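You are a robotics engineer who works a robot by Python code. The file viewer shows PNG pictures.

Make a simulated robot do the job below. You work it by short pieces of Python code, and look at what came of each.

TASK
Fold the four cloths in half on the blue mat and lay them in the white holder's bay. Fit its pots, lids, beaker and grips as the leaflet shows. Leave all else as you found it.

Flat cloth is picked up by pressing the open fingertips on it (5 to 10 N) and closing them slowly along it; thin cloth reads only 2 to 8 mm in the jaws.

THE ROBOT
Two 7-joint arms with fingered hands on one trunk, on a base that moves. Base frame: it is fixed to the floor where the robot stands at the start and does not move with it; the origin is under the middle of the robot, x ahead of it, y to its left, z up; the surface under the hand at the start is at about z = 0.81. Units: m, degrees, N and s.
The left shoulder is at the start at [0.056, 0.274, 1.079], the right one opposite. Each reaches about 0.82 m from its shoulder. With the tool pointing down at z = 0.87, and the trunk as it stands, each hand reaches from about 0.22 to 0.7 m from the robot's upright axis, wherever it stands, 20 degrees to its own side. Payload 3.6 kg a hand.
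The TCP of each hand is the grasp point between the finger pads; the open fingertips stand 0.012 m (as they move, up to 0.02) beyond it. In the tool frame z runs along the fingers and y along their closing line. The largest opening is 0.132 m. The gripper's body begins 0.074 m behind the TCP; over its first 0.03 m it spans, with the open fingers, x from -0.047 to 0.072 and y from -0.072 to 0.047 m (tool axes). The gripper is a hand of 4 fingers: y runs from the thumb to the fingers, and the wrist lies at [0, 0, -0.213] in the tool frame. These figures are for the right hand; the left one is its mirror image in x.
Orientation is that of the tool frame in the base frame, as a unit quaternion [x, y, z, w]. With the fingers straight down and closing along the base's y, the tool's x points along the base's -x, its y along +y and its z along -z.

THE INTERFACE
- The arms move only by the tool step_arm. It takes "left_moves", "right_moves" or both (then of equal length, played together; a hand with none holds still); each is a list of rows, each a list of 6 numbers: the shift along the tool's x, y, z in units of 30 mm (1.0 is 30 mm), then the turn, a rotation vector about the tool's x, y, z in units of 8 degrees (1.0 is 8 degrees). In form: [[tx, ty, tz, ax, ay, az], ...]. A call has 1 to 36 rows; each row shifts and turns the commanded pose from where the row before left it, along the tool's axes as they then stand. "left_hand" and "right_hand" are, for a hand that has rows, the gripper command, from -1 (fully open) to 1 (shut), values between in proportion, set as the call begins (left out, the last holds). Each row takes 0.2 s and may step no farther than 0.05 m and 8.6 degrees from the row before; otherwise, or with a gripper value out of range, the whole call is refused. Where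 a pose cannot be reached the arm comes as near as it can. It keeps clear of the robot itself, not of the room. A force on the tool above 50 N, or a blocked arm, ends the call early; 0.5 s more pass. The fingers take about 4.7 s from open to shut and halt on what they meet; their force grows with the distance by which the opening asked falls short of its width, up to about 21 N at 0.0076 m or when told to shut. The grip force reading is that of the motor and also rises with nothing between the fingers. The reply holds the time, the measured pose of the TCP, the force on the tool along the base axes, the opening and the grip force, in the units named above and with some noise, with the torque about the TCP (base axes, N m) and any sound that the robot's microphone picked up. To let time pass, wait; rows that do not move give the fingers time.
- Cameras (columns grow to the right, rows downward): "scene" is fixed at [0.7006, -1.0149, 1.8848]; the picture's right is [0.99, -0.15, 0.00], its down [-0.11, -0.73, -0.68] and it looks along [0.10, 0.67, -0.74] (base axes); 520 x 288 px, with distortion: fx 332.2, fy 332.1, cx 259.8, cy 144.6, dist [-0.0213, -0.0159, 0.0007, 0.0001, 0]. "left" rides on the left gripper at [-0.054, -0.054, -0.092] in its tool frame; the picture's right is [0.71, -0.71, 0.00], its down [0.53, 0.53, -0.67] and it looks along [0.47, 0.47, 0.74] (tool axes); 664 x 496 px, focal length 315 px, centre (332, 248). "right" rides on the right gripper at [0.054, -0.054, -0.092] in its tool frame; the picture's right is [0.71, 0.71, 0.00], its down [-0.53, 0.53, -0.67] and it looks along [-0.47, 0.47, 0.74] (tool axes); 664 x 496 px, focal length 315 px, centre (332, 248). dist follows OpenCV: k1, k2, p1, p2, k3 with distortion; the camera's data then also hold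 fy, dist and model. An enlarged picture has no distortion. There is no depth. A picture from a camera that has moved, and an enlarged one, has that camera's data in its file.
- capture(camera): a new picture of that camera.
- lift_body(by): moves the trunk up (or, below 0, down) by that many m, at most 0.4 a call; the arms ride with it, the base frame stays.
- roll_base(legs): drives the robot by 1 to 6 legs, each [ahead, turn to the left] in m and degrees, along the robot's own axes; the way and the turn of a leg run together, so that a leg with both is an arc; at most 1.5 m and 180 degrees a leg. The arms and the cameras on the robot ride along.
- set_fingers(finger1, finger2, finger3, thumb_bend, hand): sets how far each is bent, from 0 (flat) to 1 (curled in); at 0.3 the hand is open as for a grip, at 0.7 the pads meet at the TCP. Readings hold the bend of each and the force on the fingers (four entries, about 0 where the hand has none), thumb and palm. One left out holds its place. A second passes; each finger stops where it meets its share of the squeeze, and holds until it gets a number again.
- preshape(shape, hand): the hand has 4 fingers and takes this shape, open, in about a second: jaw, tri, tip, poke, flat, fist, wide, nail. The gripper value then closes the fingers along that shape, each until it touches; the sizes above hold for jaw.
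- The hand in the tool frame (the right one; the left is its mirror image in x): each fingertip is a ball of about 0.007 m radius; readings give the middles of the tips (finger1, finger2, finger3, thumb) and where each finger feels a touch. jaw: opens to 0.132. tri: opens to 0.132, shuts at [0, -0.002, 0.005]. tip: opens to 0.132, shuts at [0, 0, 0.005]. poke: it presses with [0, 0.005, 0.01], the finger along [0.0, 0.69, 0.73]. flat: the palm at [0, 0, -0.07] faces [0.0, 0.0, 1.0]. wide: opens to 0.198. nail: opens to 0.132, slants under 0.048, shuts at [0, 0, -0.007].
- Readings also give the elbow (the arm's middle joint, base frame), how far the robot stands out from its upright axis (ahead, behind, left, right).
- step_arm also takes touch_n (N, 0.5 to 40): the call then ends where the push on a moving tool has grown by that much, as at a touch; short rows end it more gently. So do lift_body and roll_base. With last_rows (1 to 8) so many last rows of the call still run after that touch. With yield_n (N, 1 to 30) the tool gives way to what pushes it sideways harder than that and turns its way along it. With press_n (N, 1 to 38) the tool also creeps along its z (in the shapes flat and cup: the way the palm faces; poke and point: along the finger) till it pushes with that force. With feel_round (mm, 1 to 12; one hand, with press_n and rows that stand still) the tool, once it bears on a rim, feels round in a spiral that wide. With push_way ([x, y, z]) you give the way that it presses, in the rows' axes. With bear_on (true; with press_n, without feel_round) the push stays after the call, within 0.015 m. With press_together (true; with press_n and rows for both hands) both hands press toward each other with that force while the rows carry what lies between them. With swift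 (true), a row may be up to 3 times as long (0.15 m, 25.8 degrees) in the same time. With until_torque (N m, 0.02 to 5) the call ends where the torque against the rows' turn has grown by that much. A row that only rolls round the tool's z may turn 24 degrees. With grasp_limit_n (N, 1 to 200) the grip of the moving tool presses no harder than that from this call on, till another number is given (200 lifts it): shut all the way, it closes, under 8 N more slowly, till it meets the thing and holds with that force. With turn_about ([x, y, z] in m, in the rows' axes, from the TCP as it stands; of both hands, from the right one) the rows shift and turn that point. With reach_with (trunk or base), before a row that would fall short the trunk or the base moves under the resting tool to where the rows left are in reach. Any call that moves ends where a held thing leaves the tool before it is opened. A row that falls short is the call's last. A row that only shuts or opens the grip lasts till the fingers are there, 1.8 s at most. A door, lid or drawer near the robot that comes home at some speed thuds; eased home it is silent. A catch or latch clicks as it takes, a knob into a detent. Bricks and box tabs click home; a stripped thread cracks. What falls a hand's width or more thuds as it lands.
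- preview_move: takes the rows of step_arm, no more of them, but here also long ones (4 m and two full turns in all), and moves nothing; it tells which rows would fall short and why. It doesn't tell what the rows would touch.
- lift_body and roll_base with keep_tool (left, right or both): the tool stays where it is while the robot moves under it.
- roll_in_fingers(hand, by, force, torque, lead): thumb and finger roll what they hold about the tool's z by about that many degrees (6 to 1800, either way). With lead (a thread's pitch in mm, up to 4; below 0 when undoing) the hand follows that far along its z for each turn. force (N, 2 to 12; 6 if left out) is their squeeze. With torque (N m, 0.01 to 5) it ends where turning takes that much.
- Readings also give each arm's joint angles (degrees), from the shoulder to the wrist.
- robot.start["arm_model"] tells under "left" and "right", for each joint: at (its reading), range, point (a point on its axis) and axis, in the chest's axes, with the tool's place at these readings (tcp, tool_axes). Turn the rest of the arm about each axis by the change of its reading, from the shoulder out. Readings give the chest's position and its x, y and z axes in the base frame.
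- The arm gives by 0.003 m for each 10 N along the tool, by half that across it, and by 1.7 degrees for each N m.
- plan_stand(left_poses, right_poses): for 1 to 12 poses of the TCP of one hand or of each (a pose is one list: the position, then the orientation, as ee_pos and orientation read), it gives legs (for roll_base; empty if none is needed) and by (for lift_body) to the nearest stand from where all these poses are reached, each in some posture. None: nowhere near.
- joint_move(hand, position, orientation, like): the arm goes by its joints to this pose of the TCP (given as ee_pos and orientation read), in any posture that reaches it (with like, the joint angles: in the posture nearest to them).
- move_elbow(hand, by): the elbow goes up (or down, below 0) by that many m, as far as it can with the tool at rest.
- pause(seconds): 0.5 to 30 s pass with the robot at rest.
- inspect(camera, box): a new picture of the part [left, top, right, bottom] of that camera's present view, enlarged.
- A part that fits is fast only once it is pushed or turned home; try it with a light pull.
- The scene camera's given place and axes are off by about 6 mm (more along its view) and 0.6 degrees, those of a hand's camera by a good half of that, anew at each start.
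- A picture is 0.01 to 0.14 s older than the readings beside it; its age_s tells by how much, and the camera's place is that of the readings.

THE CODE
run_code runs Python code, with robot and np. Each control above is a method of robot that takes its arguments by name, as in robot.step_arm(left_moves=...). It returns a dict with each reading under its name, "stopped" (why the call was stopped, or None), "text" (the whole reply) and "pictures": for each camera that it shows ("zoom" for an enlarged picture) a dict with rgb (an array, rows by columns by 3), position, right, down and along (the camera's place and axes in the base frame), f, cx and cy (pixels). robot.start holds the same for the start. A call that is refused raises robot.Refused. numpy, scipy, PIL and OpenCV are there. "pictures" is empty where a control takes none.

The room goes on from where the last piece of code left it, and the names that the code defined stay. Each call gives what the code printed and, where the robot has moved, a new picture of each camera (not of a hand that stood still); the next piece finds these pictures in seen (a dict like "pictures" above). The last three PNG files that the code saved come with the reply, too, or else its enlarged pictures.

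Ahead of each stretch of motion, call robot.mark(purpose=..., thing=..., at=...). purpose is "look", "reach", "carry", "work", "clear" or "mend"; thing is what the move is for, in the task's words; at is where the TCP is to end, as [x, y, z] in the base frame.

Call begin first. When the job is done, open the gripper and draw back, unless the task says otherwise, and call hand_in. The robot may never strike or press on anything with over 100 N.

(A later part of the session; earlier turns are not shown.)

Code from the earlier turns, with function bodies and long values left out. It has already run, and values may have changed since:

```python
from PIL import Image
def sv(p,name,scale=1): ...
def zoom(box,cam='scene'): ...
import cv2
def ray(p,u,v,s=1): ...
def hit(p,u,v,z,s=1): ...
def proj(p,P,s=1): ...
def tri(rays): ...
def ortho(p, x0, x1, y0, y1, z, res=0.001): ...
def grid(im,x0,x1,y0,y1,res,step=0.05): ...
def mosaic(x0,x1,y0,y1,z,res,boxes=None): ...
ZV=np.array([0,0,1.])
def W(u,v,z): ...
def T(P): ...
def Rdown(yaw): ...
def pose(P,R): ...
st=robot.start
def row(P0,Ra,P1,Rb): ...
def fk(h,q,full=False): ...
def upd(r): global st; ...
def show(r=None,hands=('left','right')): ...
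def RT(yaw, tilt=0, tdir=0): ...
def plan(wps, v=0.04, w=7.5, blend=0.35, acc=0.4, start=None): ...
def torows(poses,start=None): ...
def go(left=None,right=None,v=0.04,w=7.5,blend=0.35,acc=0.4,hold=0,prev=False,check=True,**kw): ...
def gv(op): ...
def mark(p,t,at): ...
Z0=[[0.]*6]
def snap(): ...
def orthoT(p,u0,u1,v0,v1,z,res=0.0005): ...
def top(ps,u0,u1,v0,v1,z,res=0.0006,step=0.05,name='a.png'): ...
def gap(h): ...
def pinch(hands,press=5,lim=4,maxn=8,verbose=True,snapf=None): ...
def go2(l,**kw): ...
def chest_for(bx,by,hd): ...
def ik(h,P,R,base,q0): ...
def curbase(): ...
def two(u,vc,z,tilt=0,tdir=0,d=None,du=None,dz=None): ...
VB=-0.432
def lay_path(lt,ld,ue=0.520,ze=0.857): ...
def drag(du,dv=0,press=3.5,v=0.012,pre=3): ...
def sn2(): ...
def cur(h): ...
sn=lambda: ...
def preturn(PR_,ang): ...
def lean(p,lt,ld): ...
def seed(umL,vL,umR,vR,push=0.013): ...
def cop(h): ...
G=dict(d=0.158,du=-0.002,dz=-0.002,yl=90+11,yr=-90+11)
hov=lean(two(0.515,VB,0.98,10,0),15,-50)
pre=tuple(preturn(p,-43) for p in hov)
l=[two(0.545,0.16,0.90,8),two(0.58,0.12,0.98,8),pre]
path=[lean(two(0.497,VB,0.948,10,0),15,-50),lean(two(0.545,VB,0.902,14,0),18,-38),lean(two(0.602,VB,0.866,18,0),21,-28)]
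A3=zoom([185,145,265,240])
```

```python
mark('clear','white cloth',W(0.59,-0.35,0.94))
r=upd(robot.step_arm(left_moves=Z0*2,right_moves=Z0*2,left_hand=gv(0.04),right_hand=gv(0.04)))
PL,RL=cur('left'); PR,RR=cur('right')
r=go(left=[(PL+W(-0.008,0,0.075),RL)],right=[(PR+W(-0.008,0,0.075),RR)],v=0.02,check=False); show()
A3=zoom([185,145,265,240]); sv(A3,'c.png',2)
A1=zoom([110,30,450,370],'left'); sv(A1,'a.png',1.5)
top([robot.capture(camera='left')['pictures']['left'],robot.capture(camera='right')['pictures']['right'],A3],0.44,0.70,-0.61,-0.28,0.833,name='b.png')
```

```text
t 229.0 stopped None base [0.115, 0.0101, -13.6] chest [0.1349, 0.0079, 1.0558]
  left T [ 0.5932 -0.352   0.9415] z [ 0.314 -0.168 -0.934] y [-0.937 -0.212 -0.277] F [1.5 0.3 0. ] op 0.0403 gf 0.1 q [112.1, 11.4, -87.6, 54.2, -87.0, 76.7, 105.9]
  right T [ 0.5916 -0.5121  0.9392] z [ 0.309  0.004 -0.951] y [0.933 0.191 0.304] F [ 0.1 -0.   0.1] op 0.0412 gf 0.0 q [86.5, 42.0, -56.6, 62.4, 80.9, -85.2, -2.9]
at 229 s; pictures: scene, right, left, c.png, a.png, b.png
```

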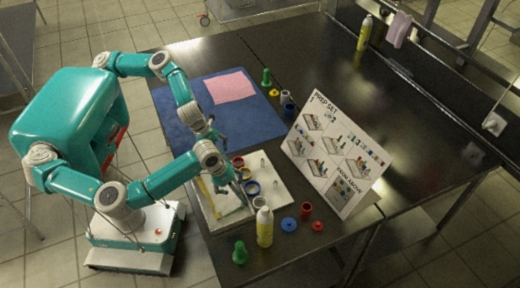

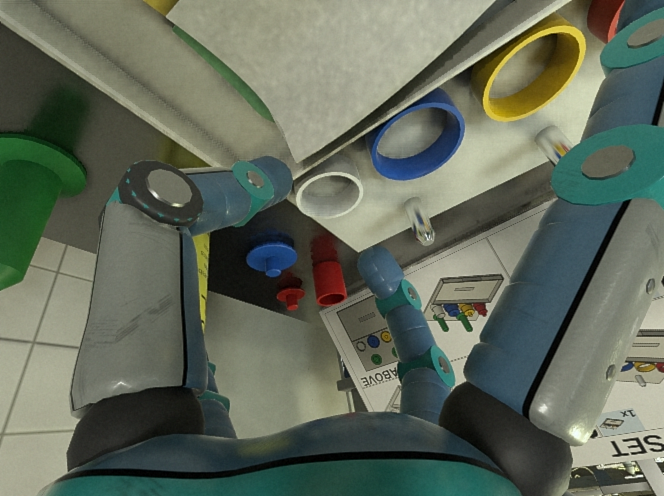

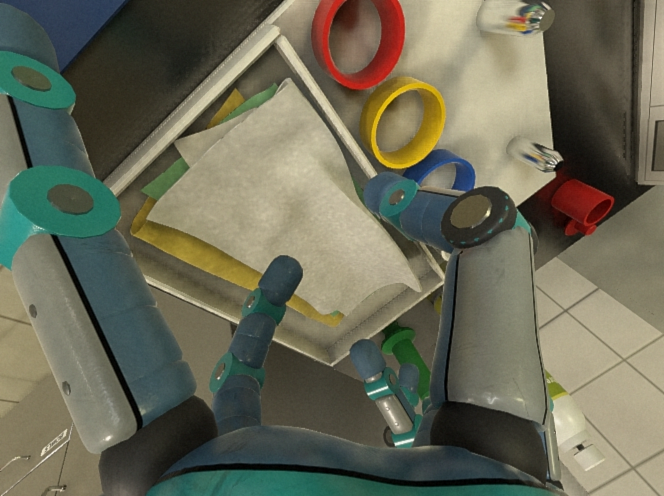

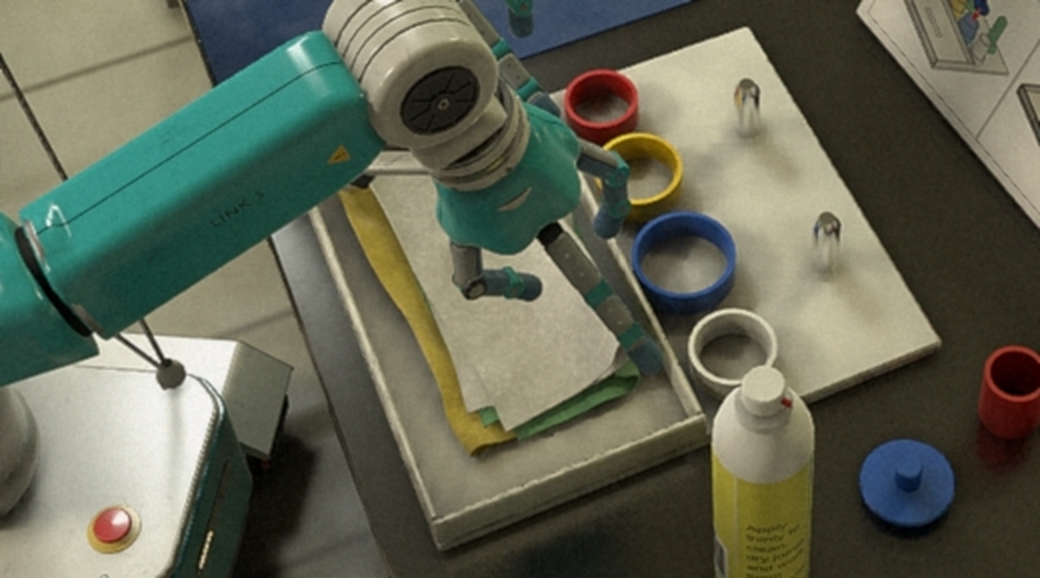

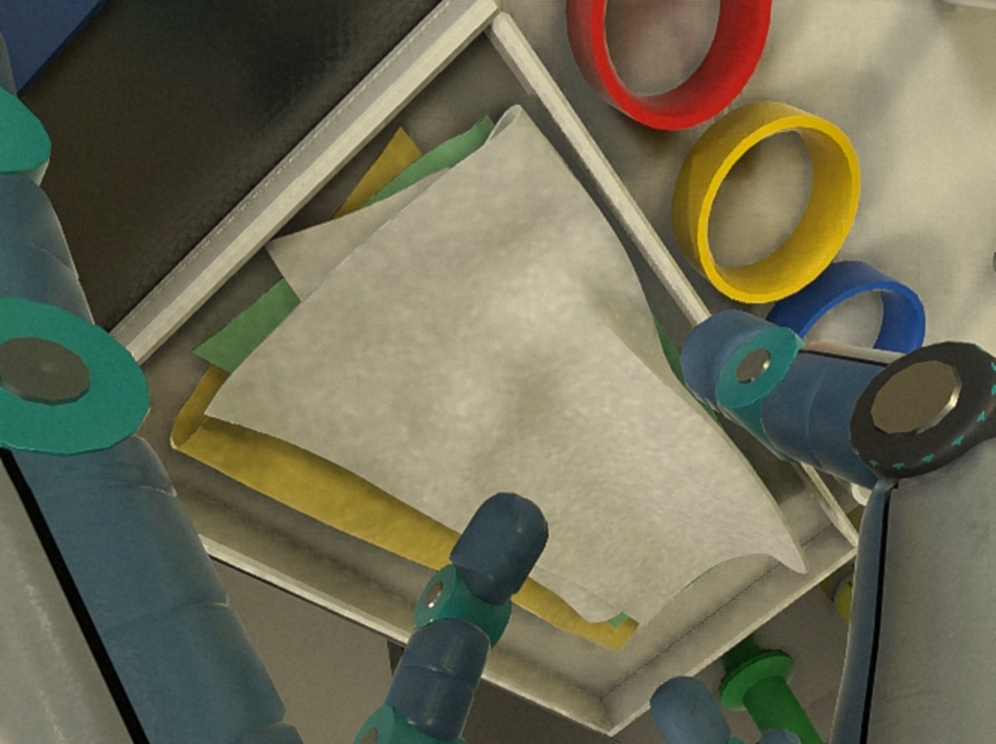

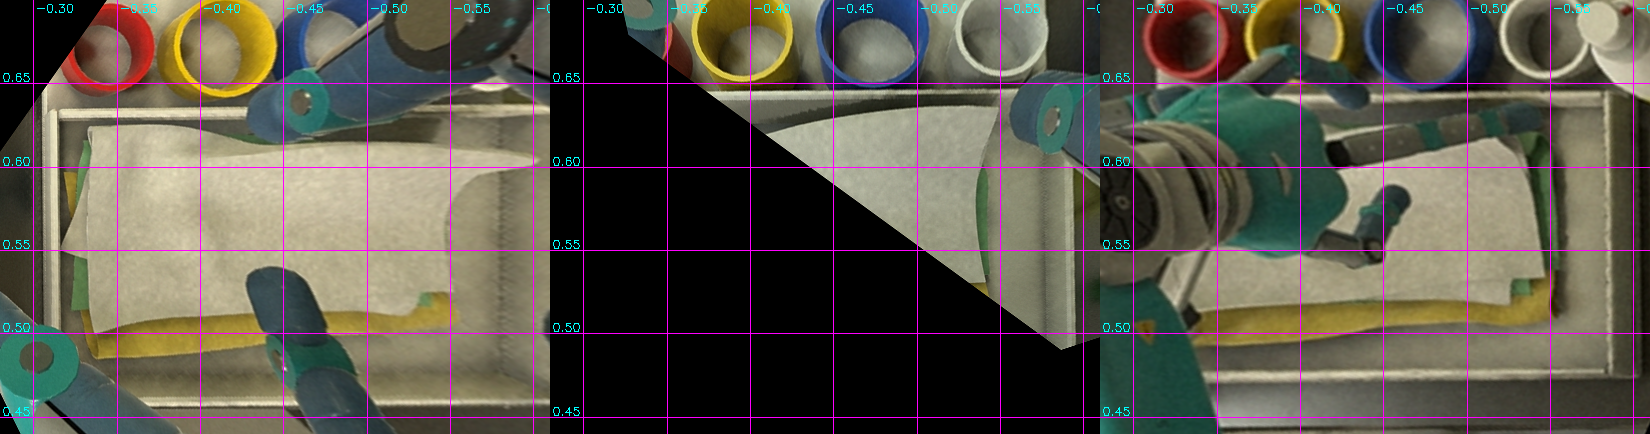

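```python
Lp=seen['left'];Rp=seen['right']
A2=zoom([150,0,520,200],'right'); sv(A2,'a.png',1.5)
A4=zoom([210,50,350,190],'left'); sv(A4,'b.png',1.5)
P,e=tri([ray(A1,805,572,1.5),ray(Rp,298,160)]); print('crease right end',T(P),e)
P,e=tri([ray(A1,640,628,1.5),ray(Rp,168,17),ray(A3,508,430,2)]); print('top corner right',T(P),e)
P,e=tri([ray(A1,858,545,1.5),ray(Rp,296,178),ray(A3,706,418,2)]); print('bay corner',T(P),e)
for z in (0.83,0.84,0.85): print(z,T(hit(A1,517,105,z,1.5)),T(hit(A1,600,205,z,1.5)),T(hit(A1,490,25,z,1.5)))
```

```text
crease right end [ 0.6037 -0.5286  0.8759] [0.0013425764010030724, 0.001342576401003041]
top corner right [ 0.5309 -0.5437  0.8355] [0.005988009089246693, 0.004173421095994248, 0.005752569229604555]
bay corner [ 0.6412 -0.5757  0.8397] [0.015548161422405865, 0.019661793330648165, 0.013275440986045241]
0.83 [ 0.6241 -0.3342  0.83  ] [ 0.6268 -0.3711  0.83  ] [ 0.6301 -0.3163  0.83  ]
0.84 [ 0.6232 -0.3311  0.84  ] [ 0.6258 -0.3662  0.84  ] [ 0.6289 -0.3141  0.84  ]
0.85 [ 0.6224 -0.3281  0.85  ] [ 0.6248 -0.3612  0.85  ] [ 0.6278 -0.312   0.85  ]
at 229 s; pictures: a.png, b.png
```

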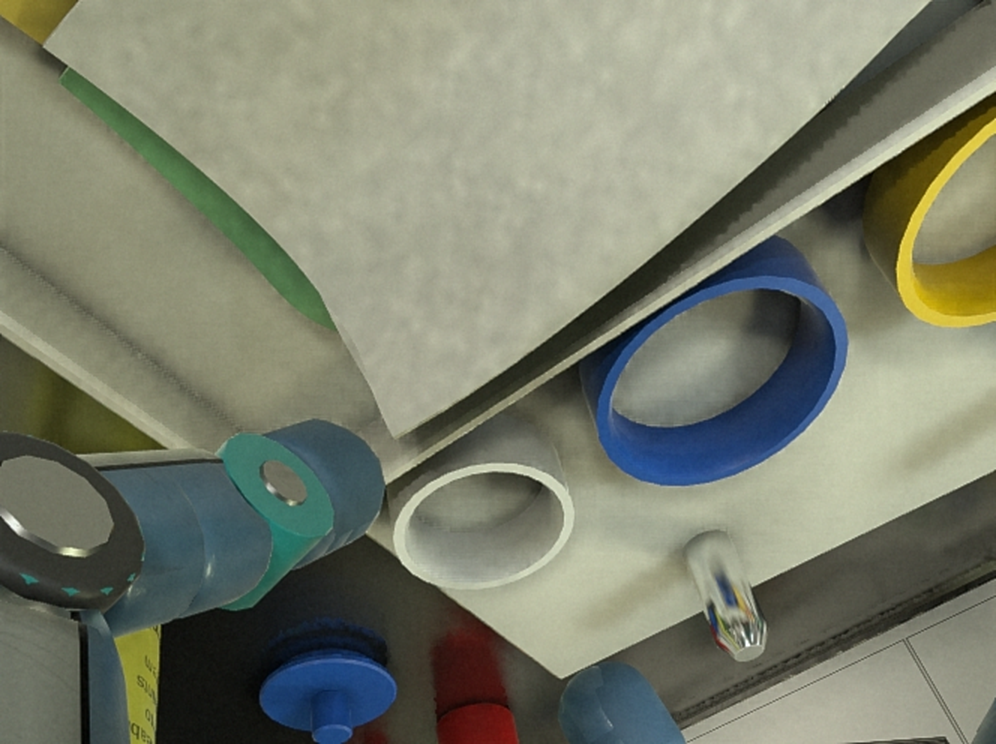

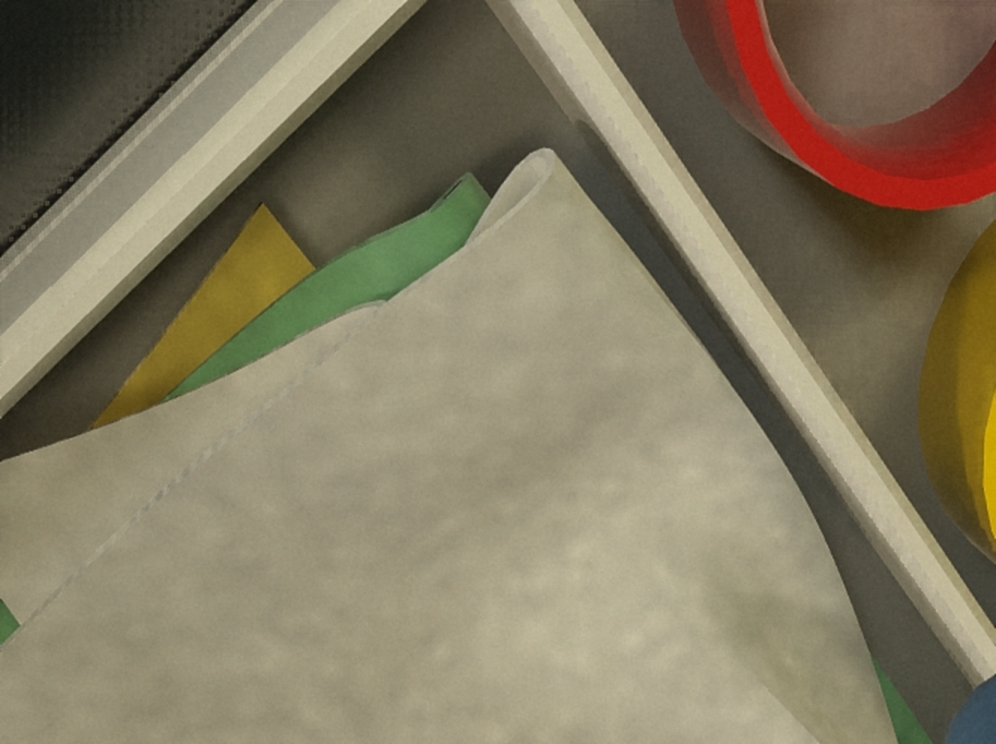

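```python
mark('mend','white cloth',W(0.603,-0.507,0.862))
Rr_=RT(-90+4,16,0); Rl_=RT(90+2,21,-24)
wl=[(W(0.592,-0.35,0.90),Rl_),(W(0.592,-0.350,0.858),Rl_)]; wr=[(W(0.603,-0.509,0.91),Rr_),(W(0.603,-0.509,0.864),Rr_)]
go(left=wl,right=wr,v=0.015,prev=True)
print(proj(A3,W(0.604,-0.529,0.876),2))
for z in (0.86,0.87): print([T(hit(A2,*a,z,1.5)) for a in ((398,437),(540,345),(700,222))])
```

```text
8 rows: every row is in reach
[601.7982 326.9201]
[array([ 0.6154, -0.5358,  0.86  ]), array([ 0.6157, -0.499 ,  0.86  ]), array([ 0.6124, -0.462 ,  0.86  ])]
[array([ 0.6078, -0.5313,  0.87  ]), array([ 0.6081, -0.497 ,  0.87  ]), array([ 0.605 , -0.4626,  0.87  ])]
at 229 s; pictures: scene
```

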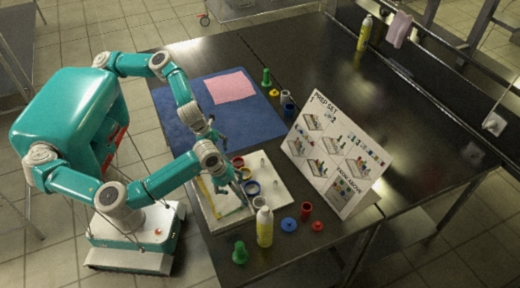

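```python
Rr_=RT(-90+12,16,0); Rl_=RT(90+11,21,-24)
wl=[(W(0.595,-0.348,0.90),Rl_),(W(0.595,-0.348,0.860),Rl_)]; wr=[(W(0.603,-0.510,0.91),Rr_),(W(0.603,-0.510,0.864),Rr_)]
r=go(left=wl,right=wr,v=0.015,check=False); show()
r=upd(robot.step_arm(right_moves=Z0*3,right_hand=1,grasp_limit_n=5.5)); show(hands=['right']); print(r['right_fingertips'])
sv(zoom([185,145,265,240]),'c.png',2)
```

```text
t 230.9 stopped None base [0.115, 0.0101, -13.6] chest [0.1349, 0.0081, 1.0559]
  left T [ 0.5955 -0.3479  0.8588] z [ 0.328 -0.148 -0.933] y [-0.931 -0.216 -0.294] F [2.2 0.2 0.5] op 0.0403 gf 0.1 q [105.6, 8.9, -92.4, 55.6, -91.9, 71.0, 110.3]
  right T [ 0.6027 -0.5105  0.8635] z [ 0.277 -0.006 -0.961] y [0.941 0.205 0.27 ] F [ 0.  -0.2  0.3] op 0.0412 gf 0.1 q [81.6, 37.0, -58.6, 57.5, 77.2, -80.0, -5.6]
t 234.0 stopped None base [0.115, 0.0101, -13.6] chest [0.1349, 0.008, 1.0559]
  right T [ 0.6026 -0.5106  0.864 ] z [ 0.277 -0.006 -0.961] y [0.941 0.205 0.27 ] F [ 0.1 -0.2  0.2] op 0.0 gf 5.2 q [81.6, 37.0, -58.6, 57.5, 77.2, -80.0, -5.6]
[[0.0841, -0.0002, -0.0011], [0.0008, 0.0069, 0.0092], [-0.0858, 0.0005, -0.0008], [0.0001, -0.001, 0.0067]]
at 234 s; pictures: scene, right, left, c.png
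```

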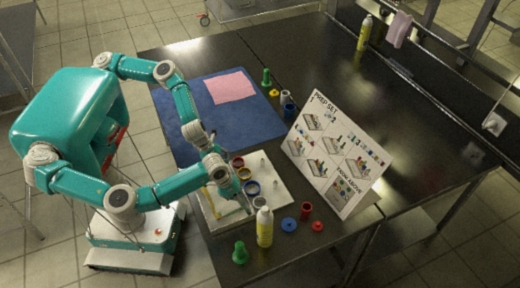

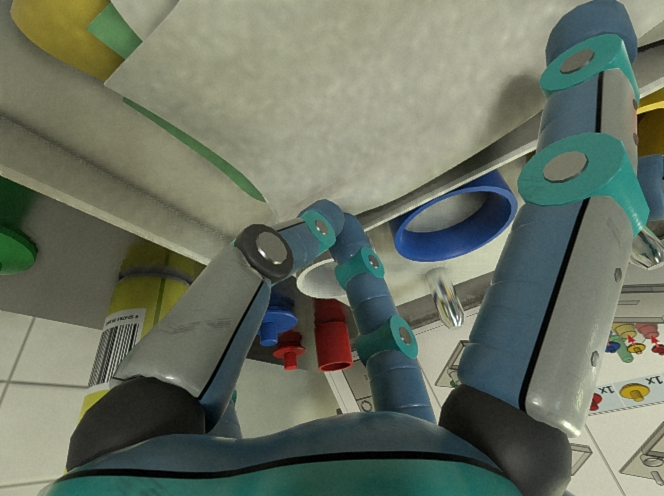

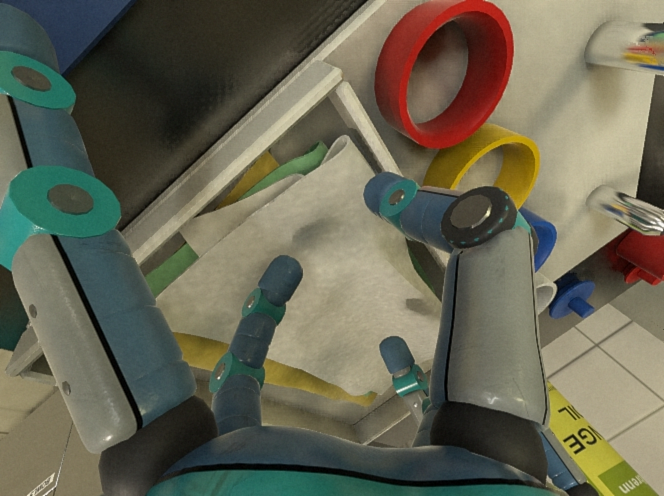

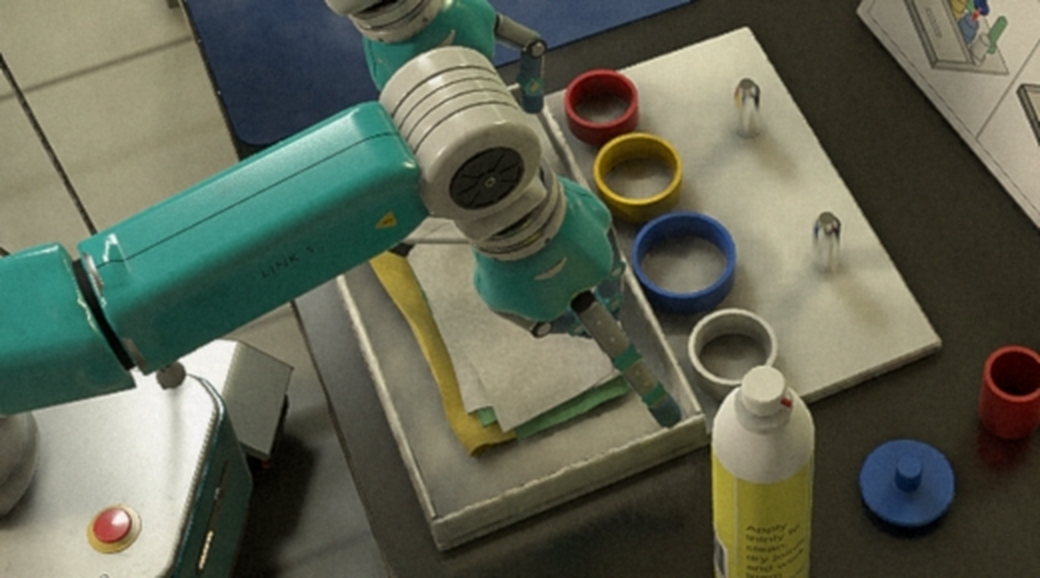

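```python
B2=zoom([200,150,460,320],'right'); sv(B2,'a.png',1.5)
B3=zoom([222,195,252,218]); sv(B3,'b.png',2)
Rp2=seen['right']
for z in (0.84,0.85,0.86): print(z,T(hit(Rp,298,160,z)))
```

```text
0.84 [ 0.6293 -0.5434  0.84  ]
0.85 [ 0.6217 -0.5391  0.85  ]
0.86 [ 0.6142 -0.5347  0.86  ]
at 234 s; pictures: a.png, b.png
```

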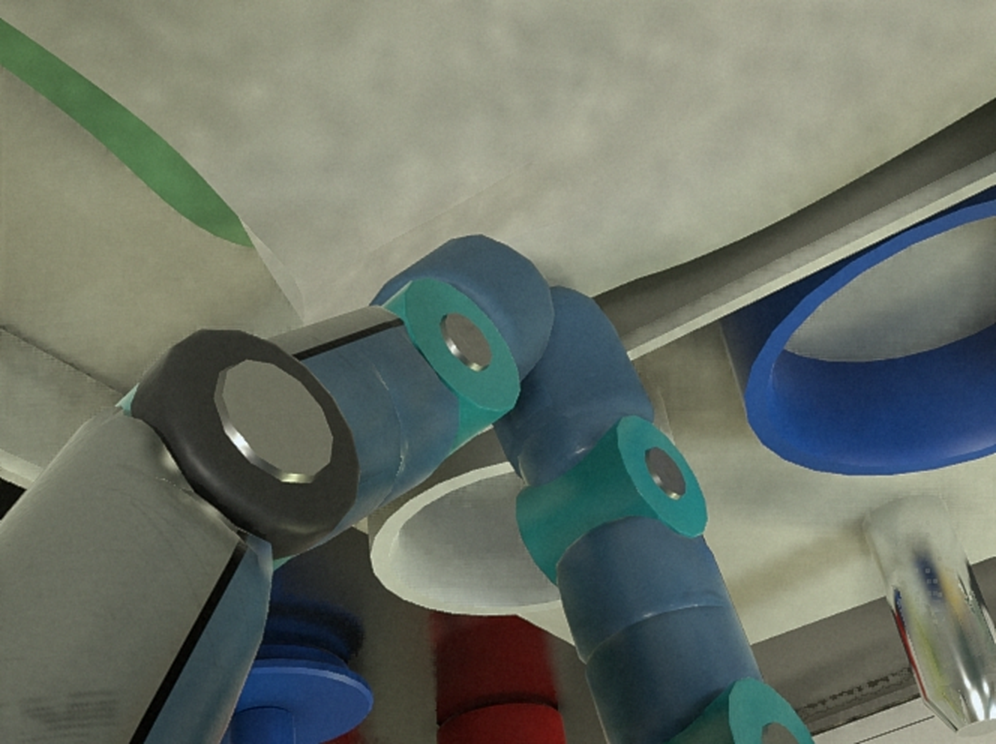

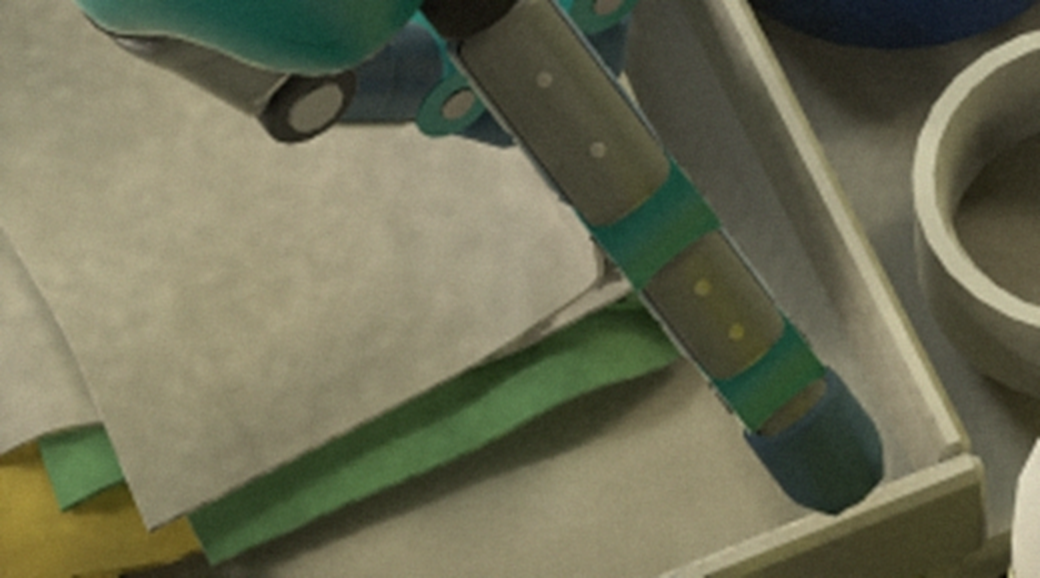

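```python
def planeN(p,a,b,s):
    o,d1=ray(p,*a,s); _,d2=ray(p,*b,s); n=np.cross(d1,d2); return o,n/np.linalg.norm(n)
o,n=planeN(A2,(398,437),(600,305),1.5)
for a in ((600,293),(700,255),(850,178)):
    o2,d=ray(B2,*a,1.5); t=((o-o2)@n)/(d@n); print(T(o2+t*d))
for z in (0.84,0.85,0.86): print(z,T(hit(B3,603,258,z,2)),T(hit(B2,370,245,z,1.5)),T(hit(B2,540,165,z,1.5)))
print(T(cur('right')[0]+cur('right')[1].apply([0,0.003,0.008])))
```

```text
[ 0.6401 -0.513   0.8279]
[ 0.6359 -0.4971  0.8334]
[ 0.6365 -0.4766  0.8329]
0.84 [ 0.6075 -0.5351  0.84  ] [ 0.6005 -0.524   0.84  ] [ 0.6027 -0.5028  0.84  ]
0.85 [ 0.6056 -0.5411  0.85  ] [ 0.5915 -0.5181  0.85  ] [ 0.5935 -0.4992  0.85  ]
0.86 [ 0.6037 -0.5471  0.86  ] [ 0.5825 -0.5123  0.86  ] [ 0.5842 -0.4956  0.86  ]
[ 0.6077 -0.51    0.8571]
at 234 s; pictures: none, as the robot has not moved
```

```python
def tips(h):
    P,R=cur(h); return P+R.apply(np.array(st[h+'_fingertips']))
def overlay(p,pts,rad=0.007,s=1.5,name='a.png'):
    im=cv2.resize(p['rgb'].astype(np.uint8),None,fx=s,fy=s,interpolation=cv2.INTER_CUBIC)
    for P in pts:
        uv=proj(p,P,s); d=(P-p['position'])@p['along']
        if d>0 and np.all(np.abs(uv)<5000): cv2.circle(im,tuple(int(round(x)) for x in uv),max(1,int(rad/d*p['f']*s)),(255,0,0),1)
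    Image.fromarray(im).save(name)
C1=zoom([130,120,450,360],'left'); overlay(C1,tips('left'))
print([T(p) for p in tips('left')])
top([C1],0.48,0.65,-0.40,-0.29,0.829,res=0.0002,step=0.01,name='b.png')
```

```text
[array([ 0.5764, -0.2544,  0.8479]), array([ 0.5716, -0.3552,  0.8459]), array([ 0.6069, -0.4401,  0.8885]), array([ 0.6218, -0.3438,  0.8622])]
at 234 s; pictures: a.png, b.png
```

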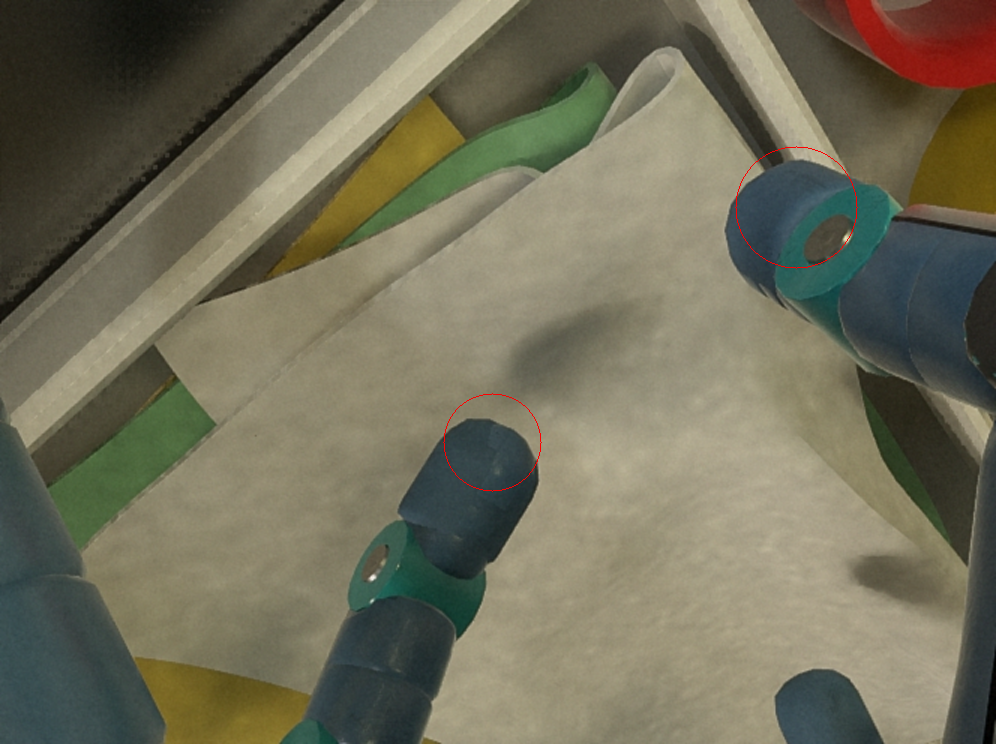

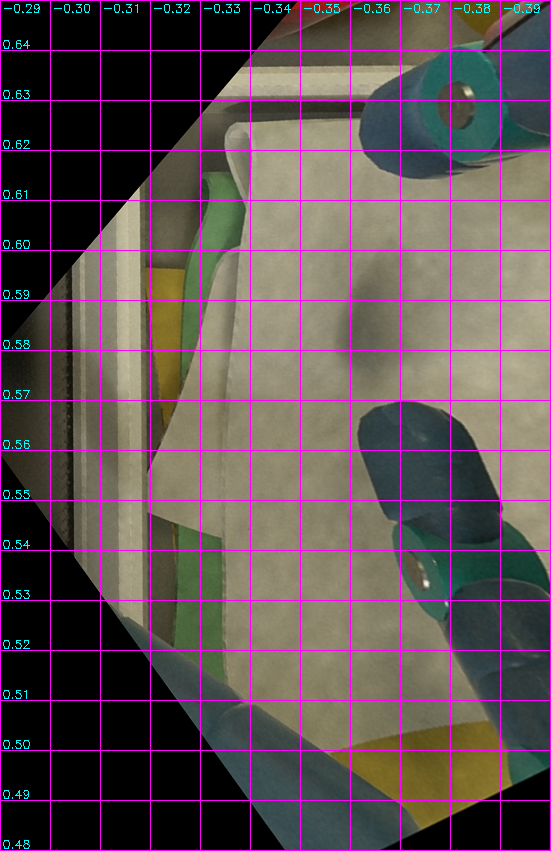

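```python
CAMOFF={'left':np.array([0.0014,-0.0021]),'right':np.array([0.,0.])}
def fix(p,h):
    q=dict(p); o=CAMOFF[h]; q['position']=p['position']+o[0]*p['right']+o[1]*p['down']; return q
C1f=fix(C1,'left')
print('wall inner top',T(hit(C1f,185,310,0.838,1.5)),T(hit(C1f,30,450,0.838,1.5)),'top edge',T(hit(C1f,215,425,0.831,1.5)),'corner',T(hit(C1f,160,345,0.828,1.5)))
def tcp_for_tip(Ptip,R,tipl): return Ptip-R.apply(tipl)
Rl_=RT(90+8,20,-20)
tip0=W(0.557,-0.3235,0.847)
Pt=tcp_for_tip(tip0,Rl_,[0,0.035,0.005]); print(T(Pt))
mark('mend','white cloth',Pt)
r=go(left=[(Pt+W(0,-0.008,0.008),Rl_),(Pt,Rl_)],right=[(W(0.595,-0.515,0.885),Rr_),(W(0.58,-0.525,0.90),Rr_)],v=0.012,left_hand=gv(0.056),right_hand=gv(0.04),check=True,hold=2); show()
C1=fix(zoom([130,120,450,360],'left'),'left'); overlay(C1,list(tips('left'))+[tips('left')[1]-0.012*ZV])
print([T(p) for p in tips('left')])
```

```text
wall inner top [ 0.5607 -0.3146  0.838 ] [ 0.5337 -0.3148  0.838 ] top edge [ 0.5461 -0.3323  0.831 ] corner [ 0.5502 -0.3199  0.828 ]
[ 0.5883 -0.3174  0.8623]
t 236.1 stopped None base [0.115, 0.0101, -13.6] chest [0.1349, 0.008, 1.0559]
  left T [ 0.5893 -0.3176  0.8629] z [ 0.322 -0.118 -0.939] y [-0.94  -0.16  -0.302] F [2.  0.3 0.3] op 0.0554 gf 0.1 q [106.4, 14.8, -92.9, 66.7, -92.0, 72.4, 112.2]
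  right T [ 0.5803 -0.5254  0.9002] z [ 0.277 -0.004 -0.961] y [0.939 0.214 0.27 ] F [ 0.3 -0.2  0. ] op 0.0403 gf 0.1 q [82.3, 42.6, -56.4, 63.4, 79.1, -84.1, -5.3]
[array([ 0.5749, -0.2225,  0.856 ]), array([ 0.5577, -0.3235,  0.8479]), array([ 0.5972, -0.4111,  0.8877]), array([ 0.6233, -0.3129,  0.869 ])]
at 236 s; pictures: scene, right, left, a.png
```

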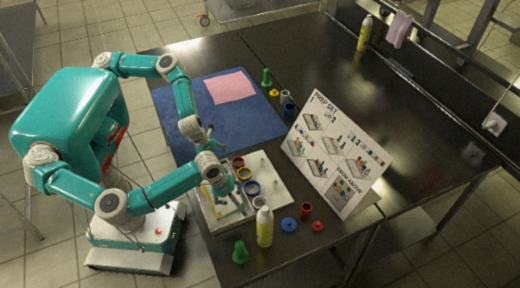

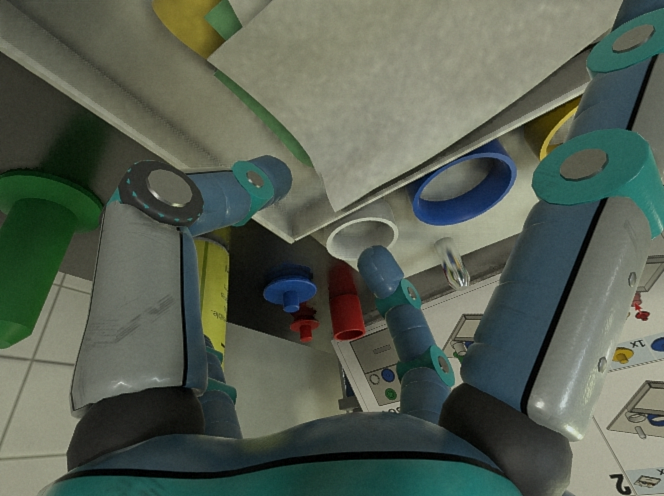

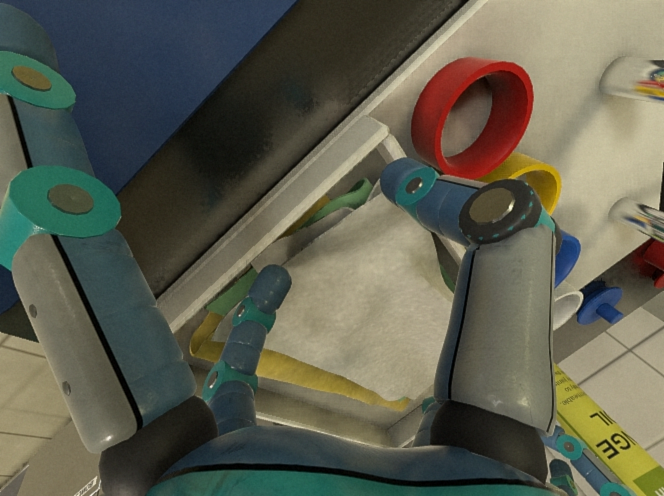

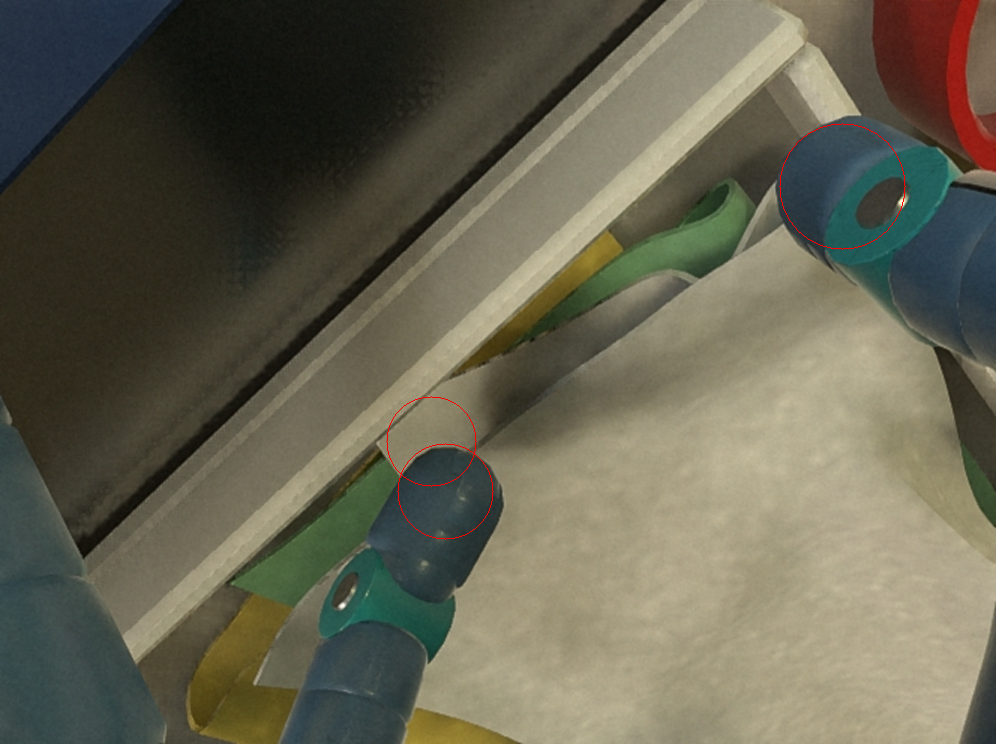

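```python
PL,RL=cur('left'); F0=np.array(st['left_force'])
r=go(left=[(PL+W(0,-0.001,-0.006),RL),(PL+W(0,-0.001,-0.024),RL)],v=0.002,acc=1,blend=0.1,check=False,touch_n=1.0); show(hands=['left'])
print([T(p) for p in tips('left')], T(np.array(st['left_force'])-F0))
C1=fix(zoom([130,120,450,360],'left'),'left'); overlay(C1,[])
```

```text
STOPPED stopped in row 10 (left hand): the force on the tool changed by as much as was asked; the commanded pose now lies on the row's line, as far along as the tool got
t 238.7 stopped stopped in row 10 (left hand): the force on the tool changed by as much as was asked; the commanded pose now lies on the row's line, as far along as the tool got base [0.115, 0.0101, -13.6] chest [0.1347, 0.008, 1.0559]
  left T [ 0.5882 -0.319   0.8483] z [ 0.321 -0.119 -0.94 ] y [-0.94 -0.16 -0.3 ] F [ 2.1 -0.   0.3] op 0.0554 gf 0.1 q [105.1, 13.8, -93.6, 66.0, -92.9, 71.3, 112.6]
[array([ 0.5738, -0.224 ,  0.8413]), array([ 0.5578, -0.3257,  0.8328]), array([ 0.5961, -0.4125,  0.8732]), array([ 0.6221, -0.3143,  0.8543])] [ 0.0173 -0.3158  0.    ]
at 239 s; pictures: scene, left, a.png
```

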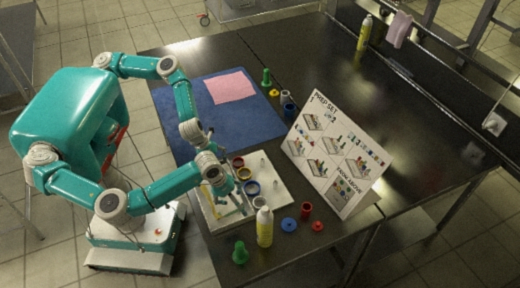

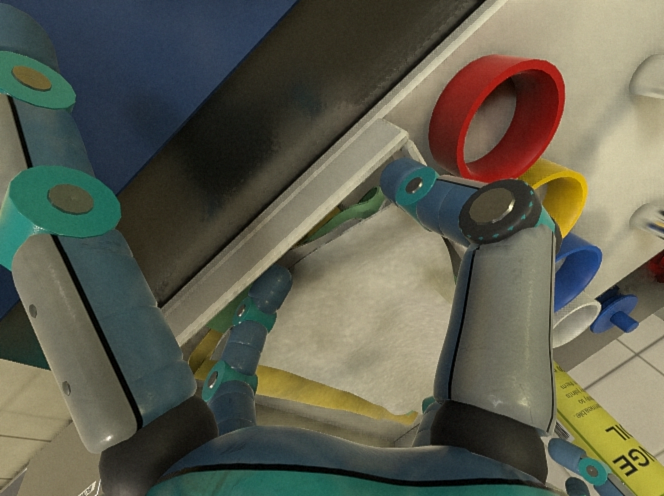

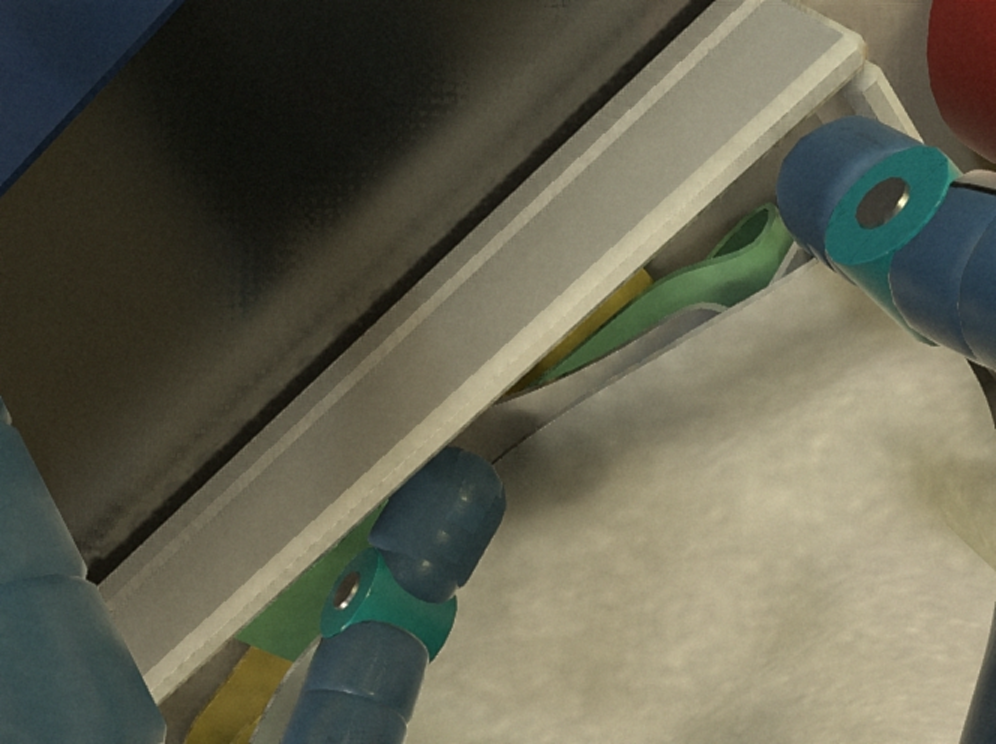

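```python
PL,RL=cur('left')
def chk(name='a.png'):
    C=fix(zoom([130,120,450,390],'left'),'left'); overlay(C,[],name=name)
    top([C],0.48,0.65,-0.40,-0.29,0.830,res=0.0002,step=0.01,name='b.png'); print([T(p) for p in tips('left')][1], T(np.array(st['left_force'])-F0))
r=go(left=[(PL+W(-0.001,0,-0.0006),RL),(PL+W(-0.014,0,-0.0006),RL)],v=0.003,acc=1,blend=0.1,check=False); chk()
```

```text
[ 0.5445 -0.3249  0.8319] [ 0.596  -0.4741  1.6   ]
at 240 s; pictures: scene, left, a.png, b.png
```

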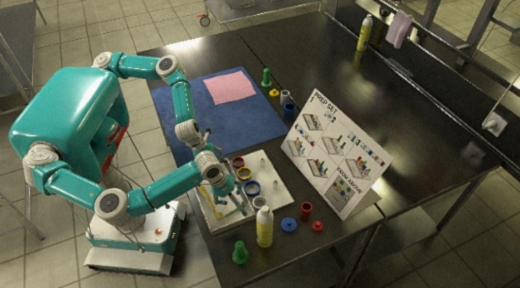

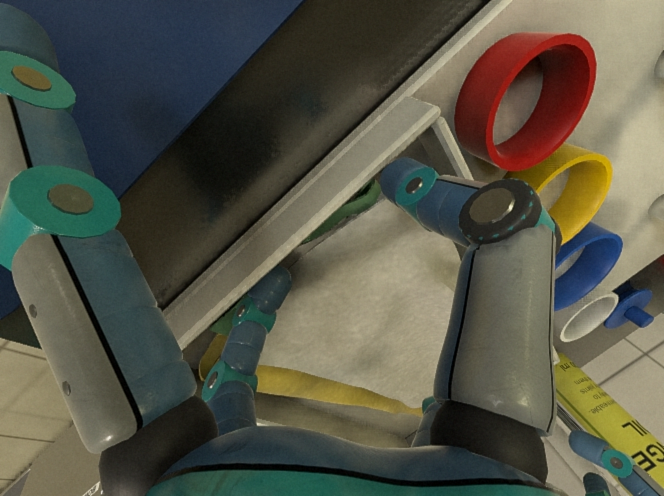

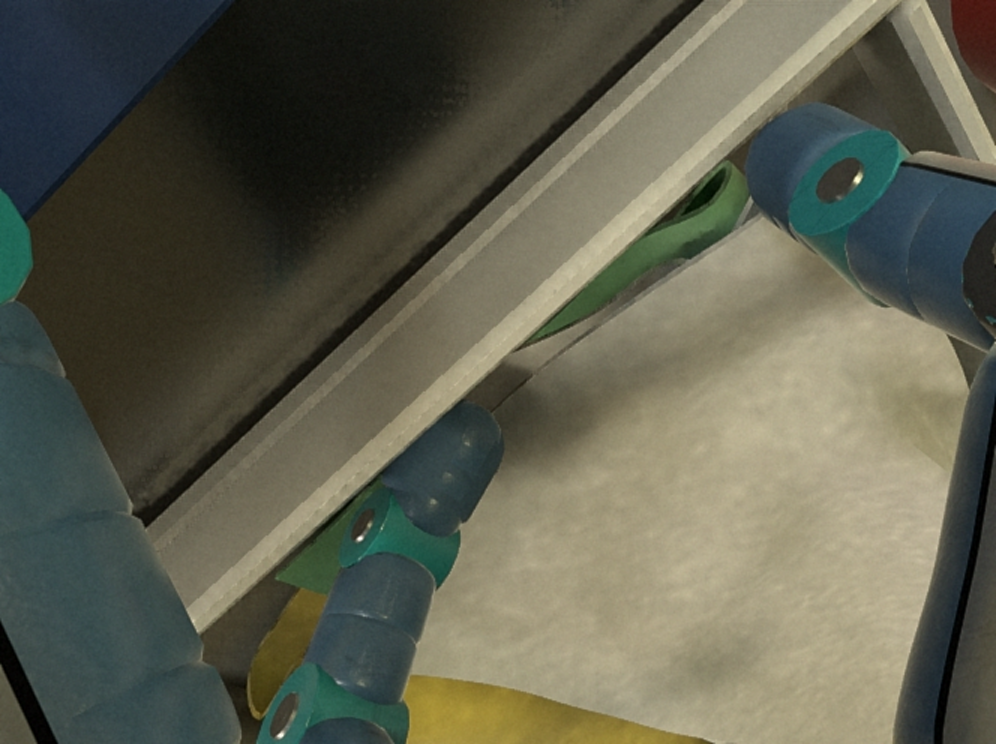

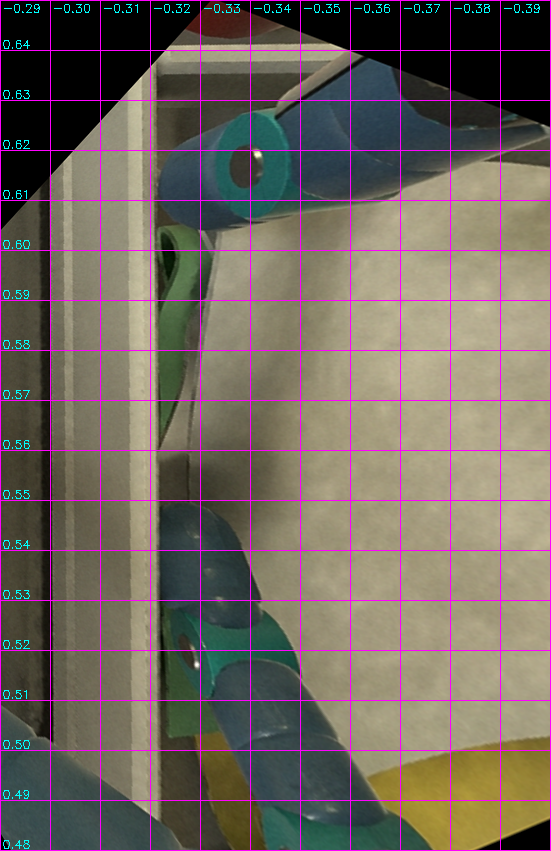

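```python
PL,RL=cur('left')
Rl_=RT(90,17,-85)
mark('mend','white cloth',W(0.60,-0.348,0.846))
wl=[(PL+W(0.003,-0.004,0.025),RL),(W(0.596,-0.347,0.885),Rl_),(W(0.598,-0.347,0.872),Rl_)]
wr=[(W(0.57,-0.53,0.92),Rr_),(W(0.53,-0.555,0.96),Rr_),(W(0.52,-0.56,0.97),Rr_)]
r=go(left=wl,right=wr,v=0.015,w=5,left_hand=gv(0.03),check=True,hold=1); show()
C=fix(zoom([130,100,450,390],'left'),'left'); overlay(C,tips('left'),name='a.png'); print([T(p) for p in tips('left')])
A3=zoom([185,145,265,240]); sv(A3,'c.png',2)
top([C],0.48,0.65,-0.42,-0.29,0.833,res=0.0002,step=0.01,name='b.png')
```

```text
t 242.6 stopped None base [0.115, 0.0101, -13.6] chest [0.1348, 0.008, 1.0559]
  left T [ 0.598  -0.3469  0.8718] z [ 0.023 -0.294 -0.956] y [-1.    -0.003 -0.023] F [0.9 0.7 0.2] op 0.0309 gf 0.1 q [99.5, 15.9, -81.9, 54.4, -81.3, 68.0, 86.7]
  right T [ 0.5194 -0.5598  0.9704] z [ 0.277 -0.004 -0.961] y [0.939 0.214 0.27 ] F [ 0.1 -0.   0. ] op 0.0403 gf 0.1 q [82.9, 54.7, -51.3, 74.1, 84.2, -92.0, -5.3]
[array([ 0.5979, -0.2566,  0.8506]), array([ 0.5761, -0.3479,  0.8667]), array([ 0.5972, -0.4336,  0.9045]), array([ 0.6202, -0.3478,  0.8673])]
at 243 s; pictures: scene, right, left, a.png, c.png, b.png
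```

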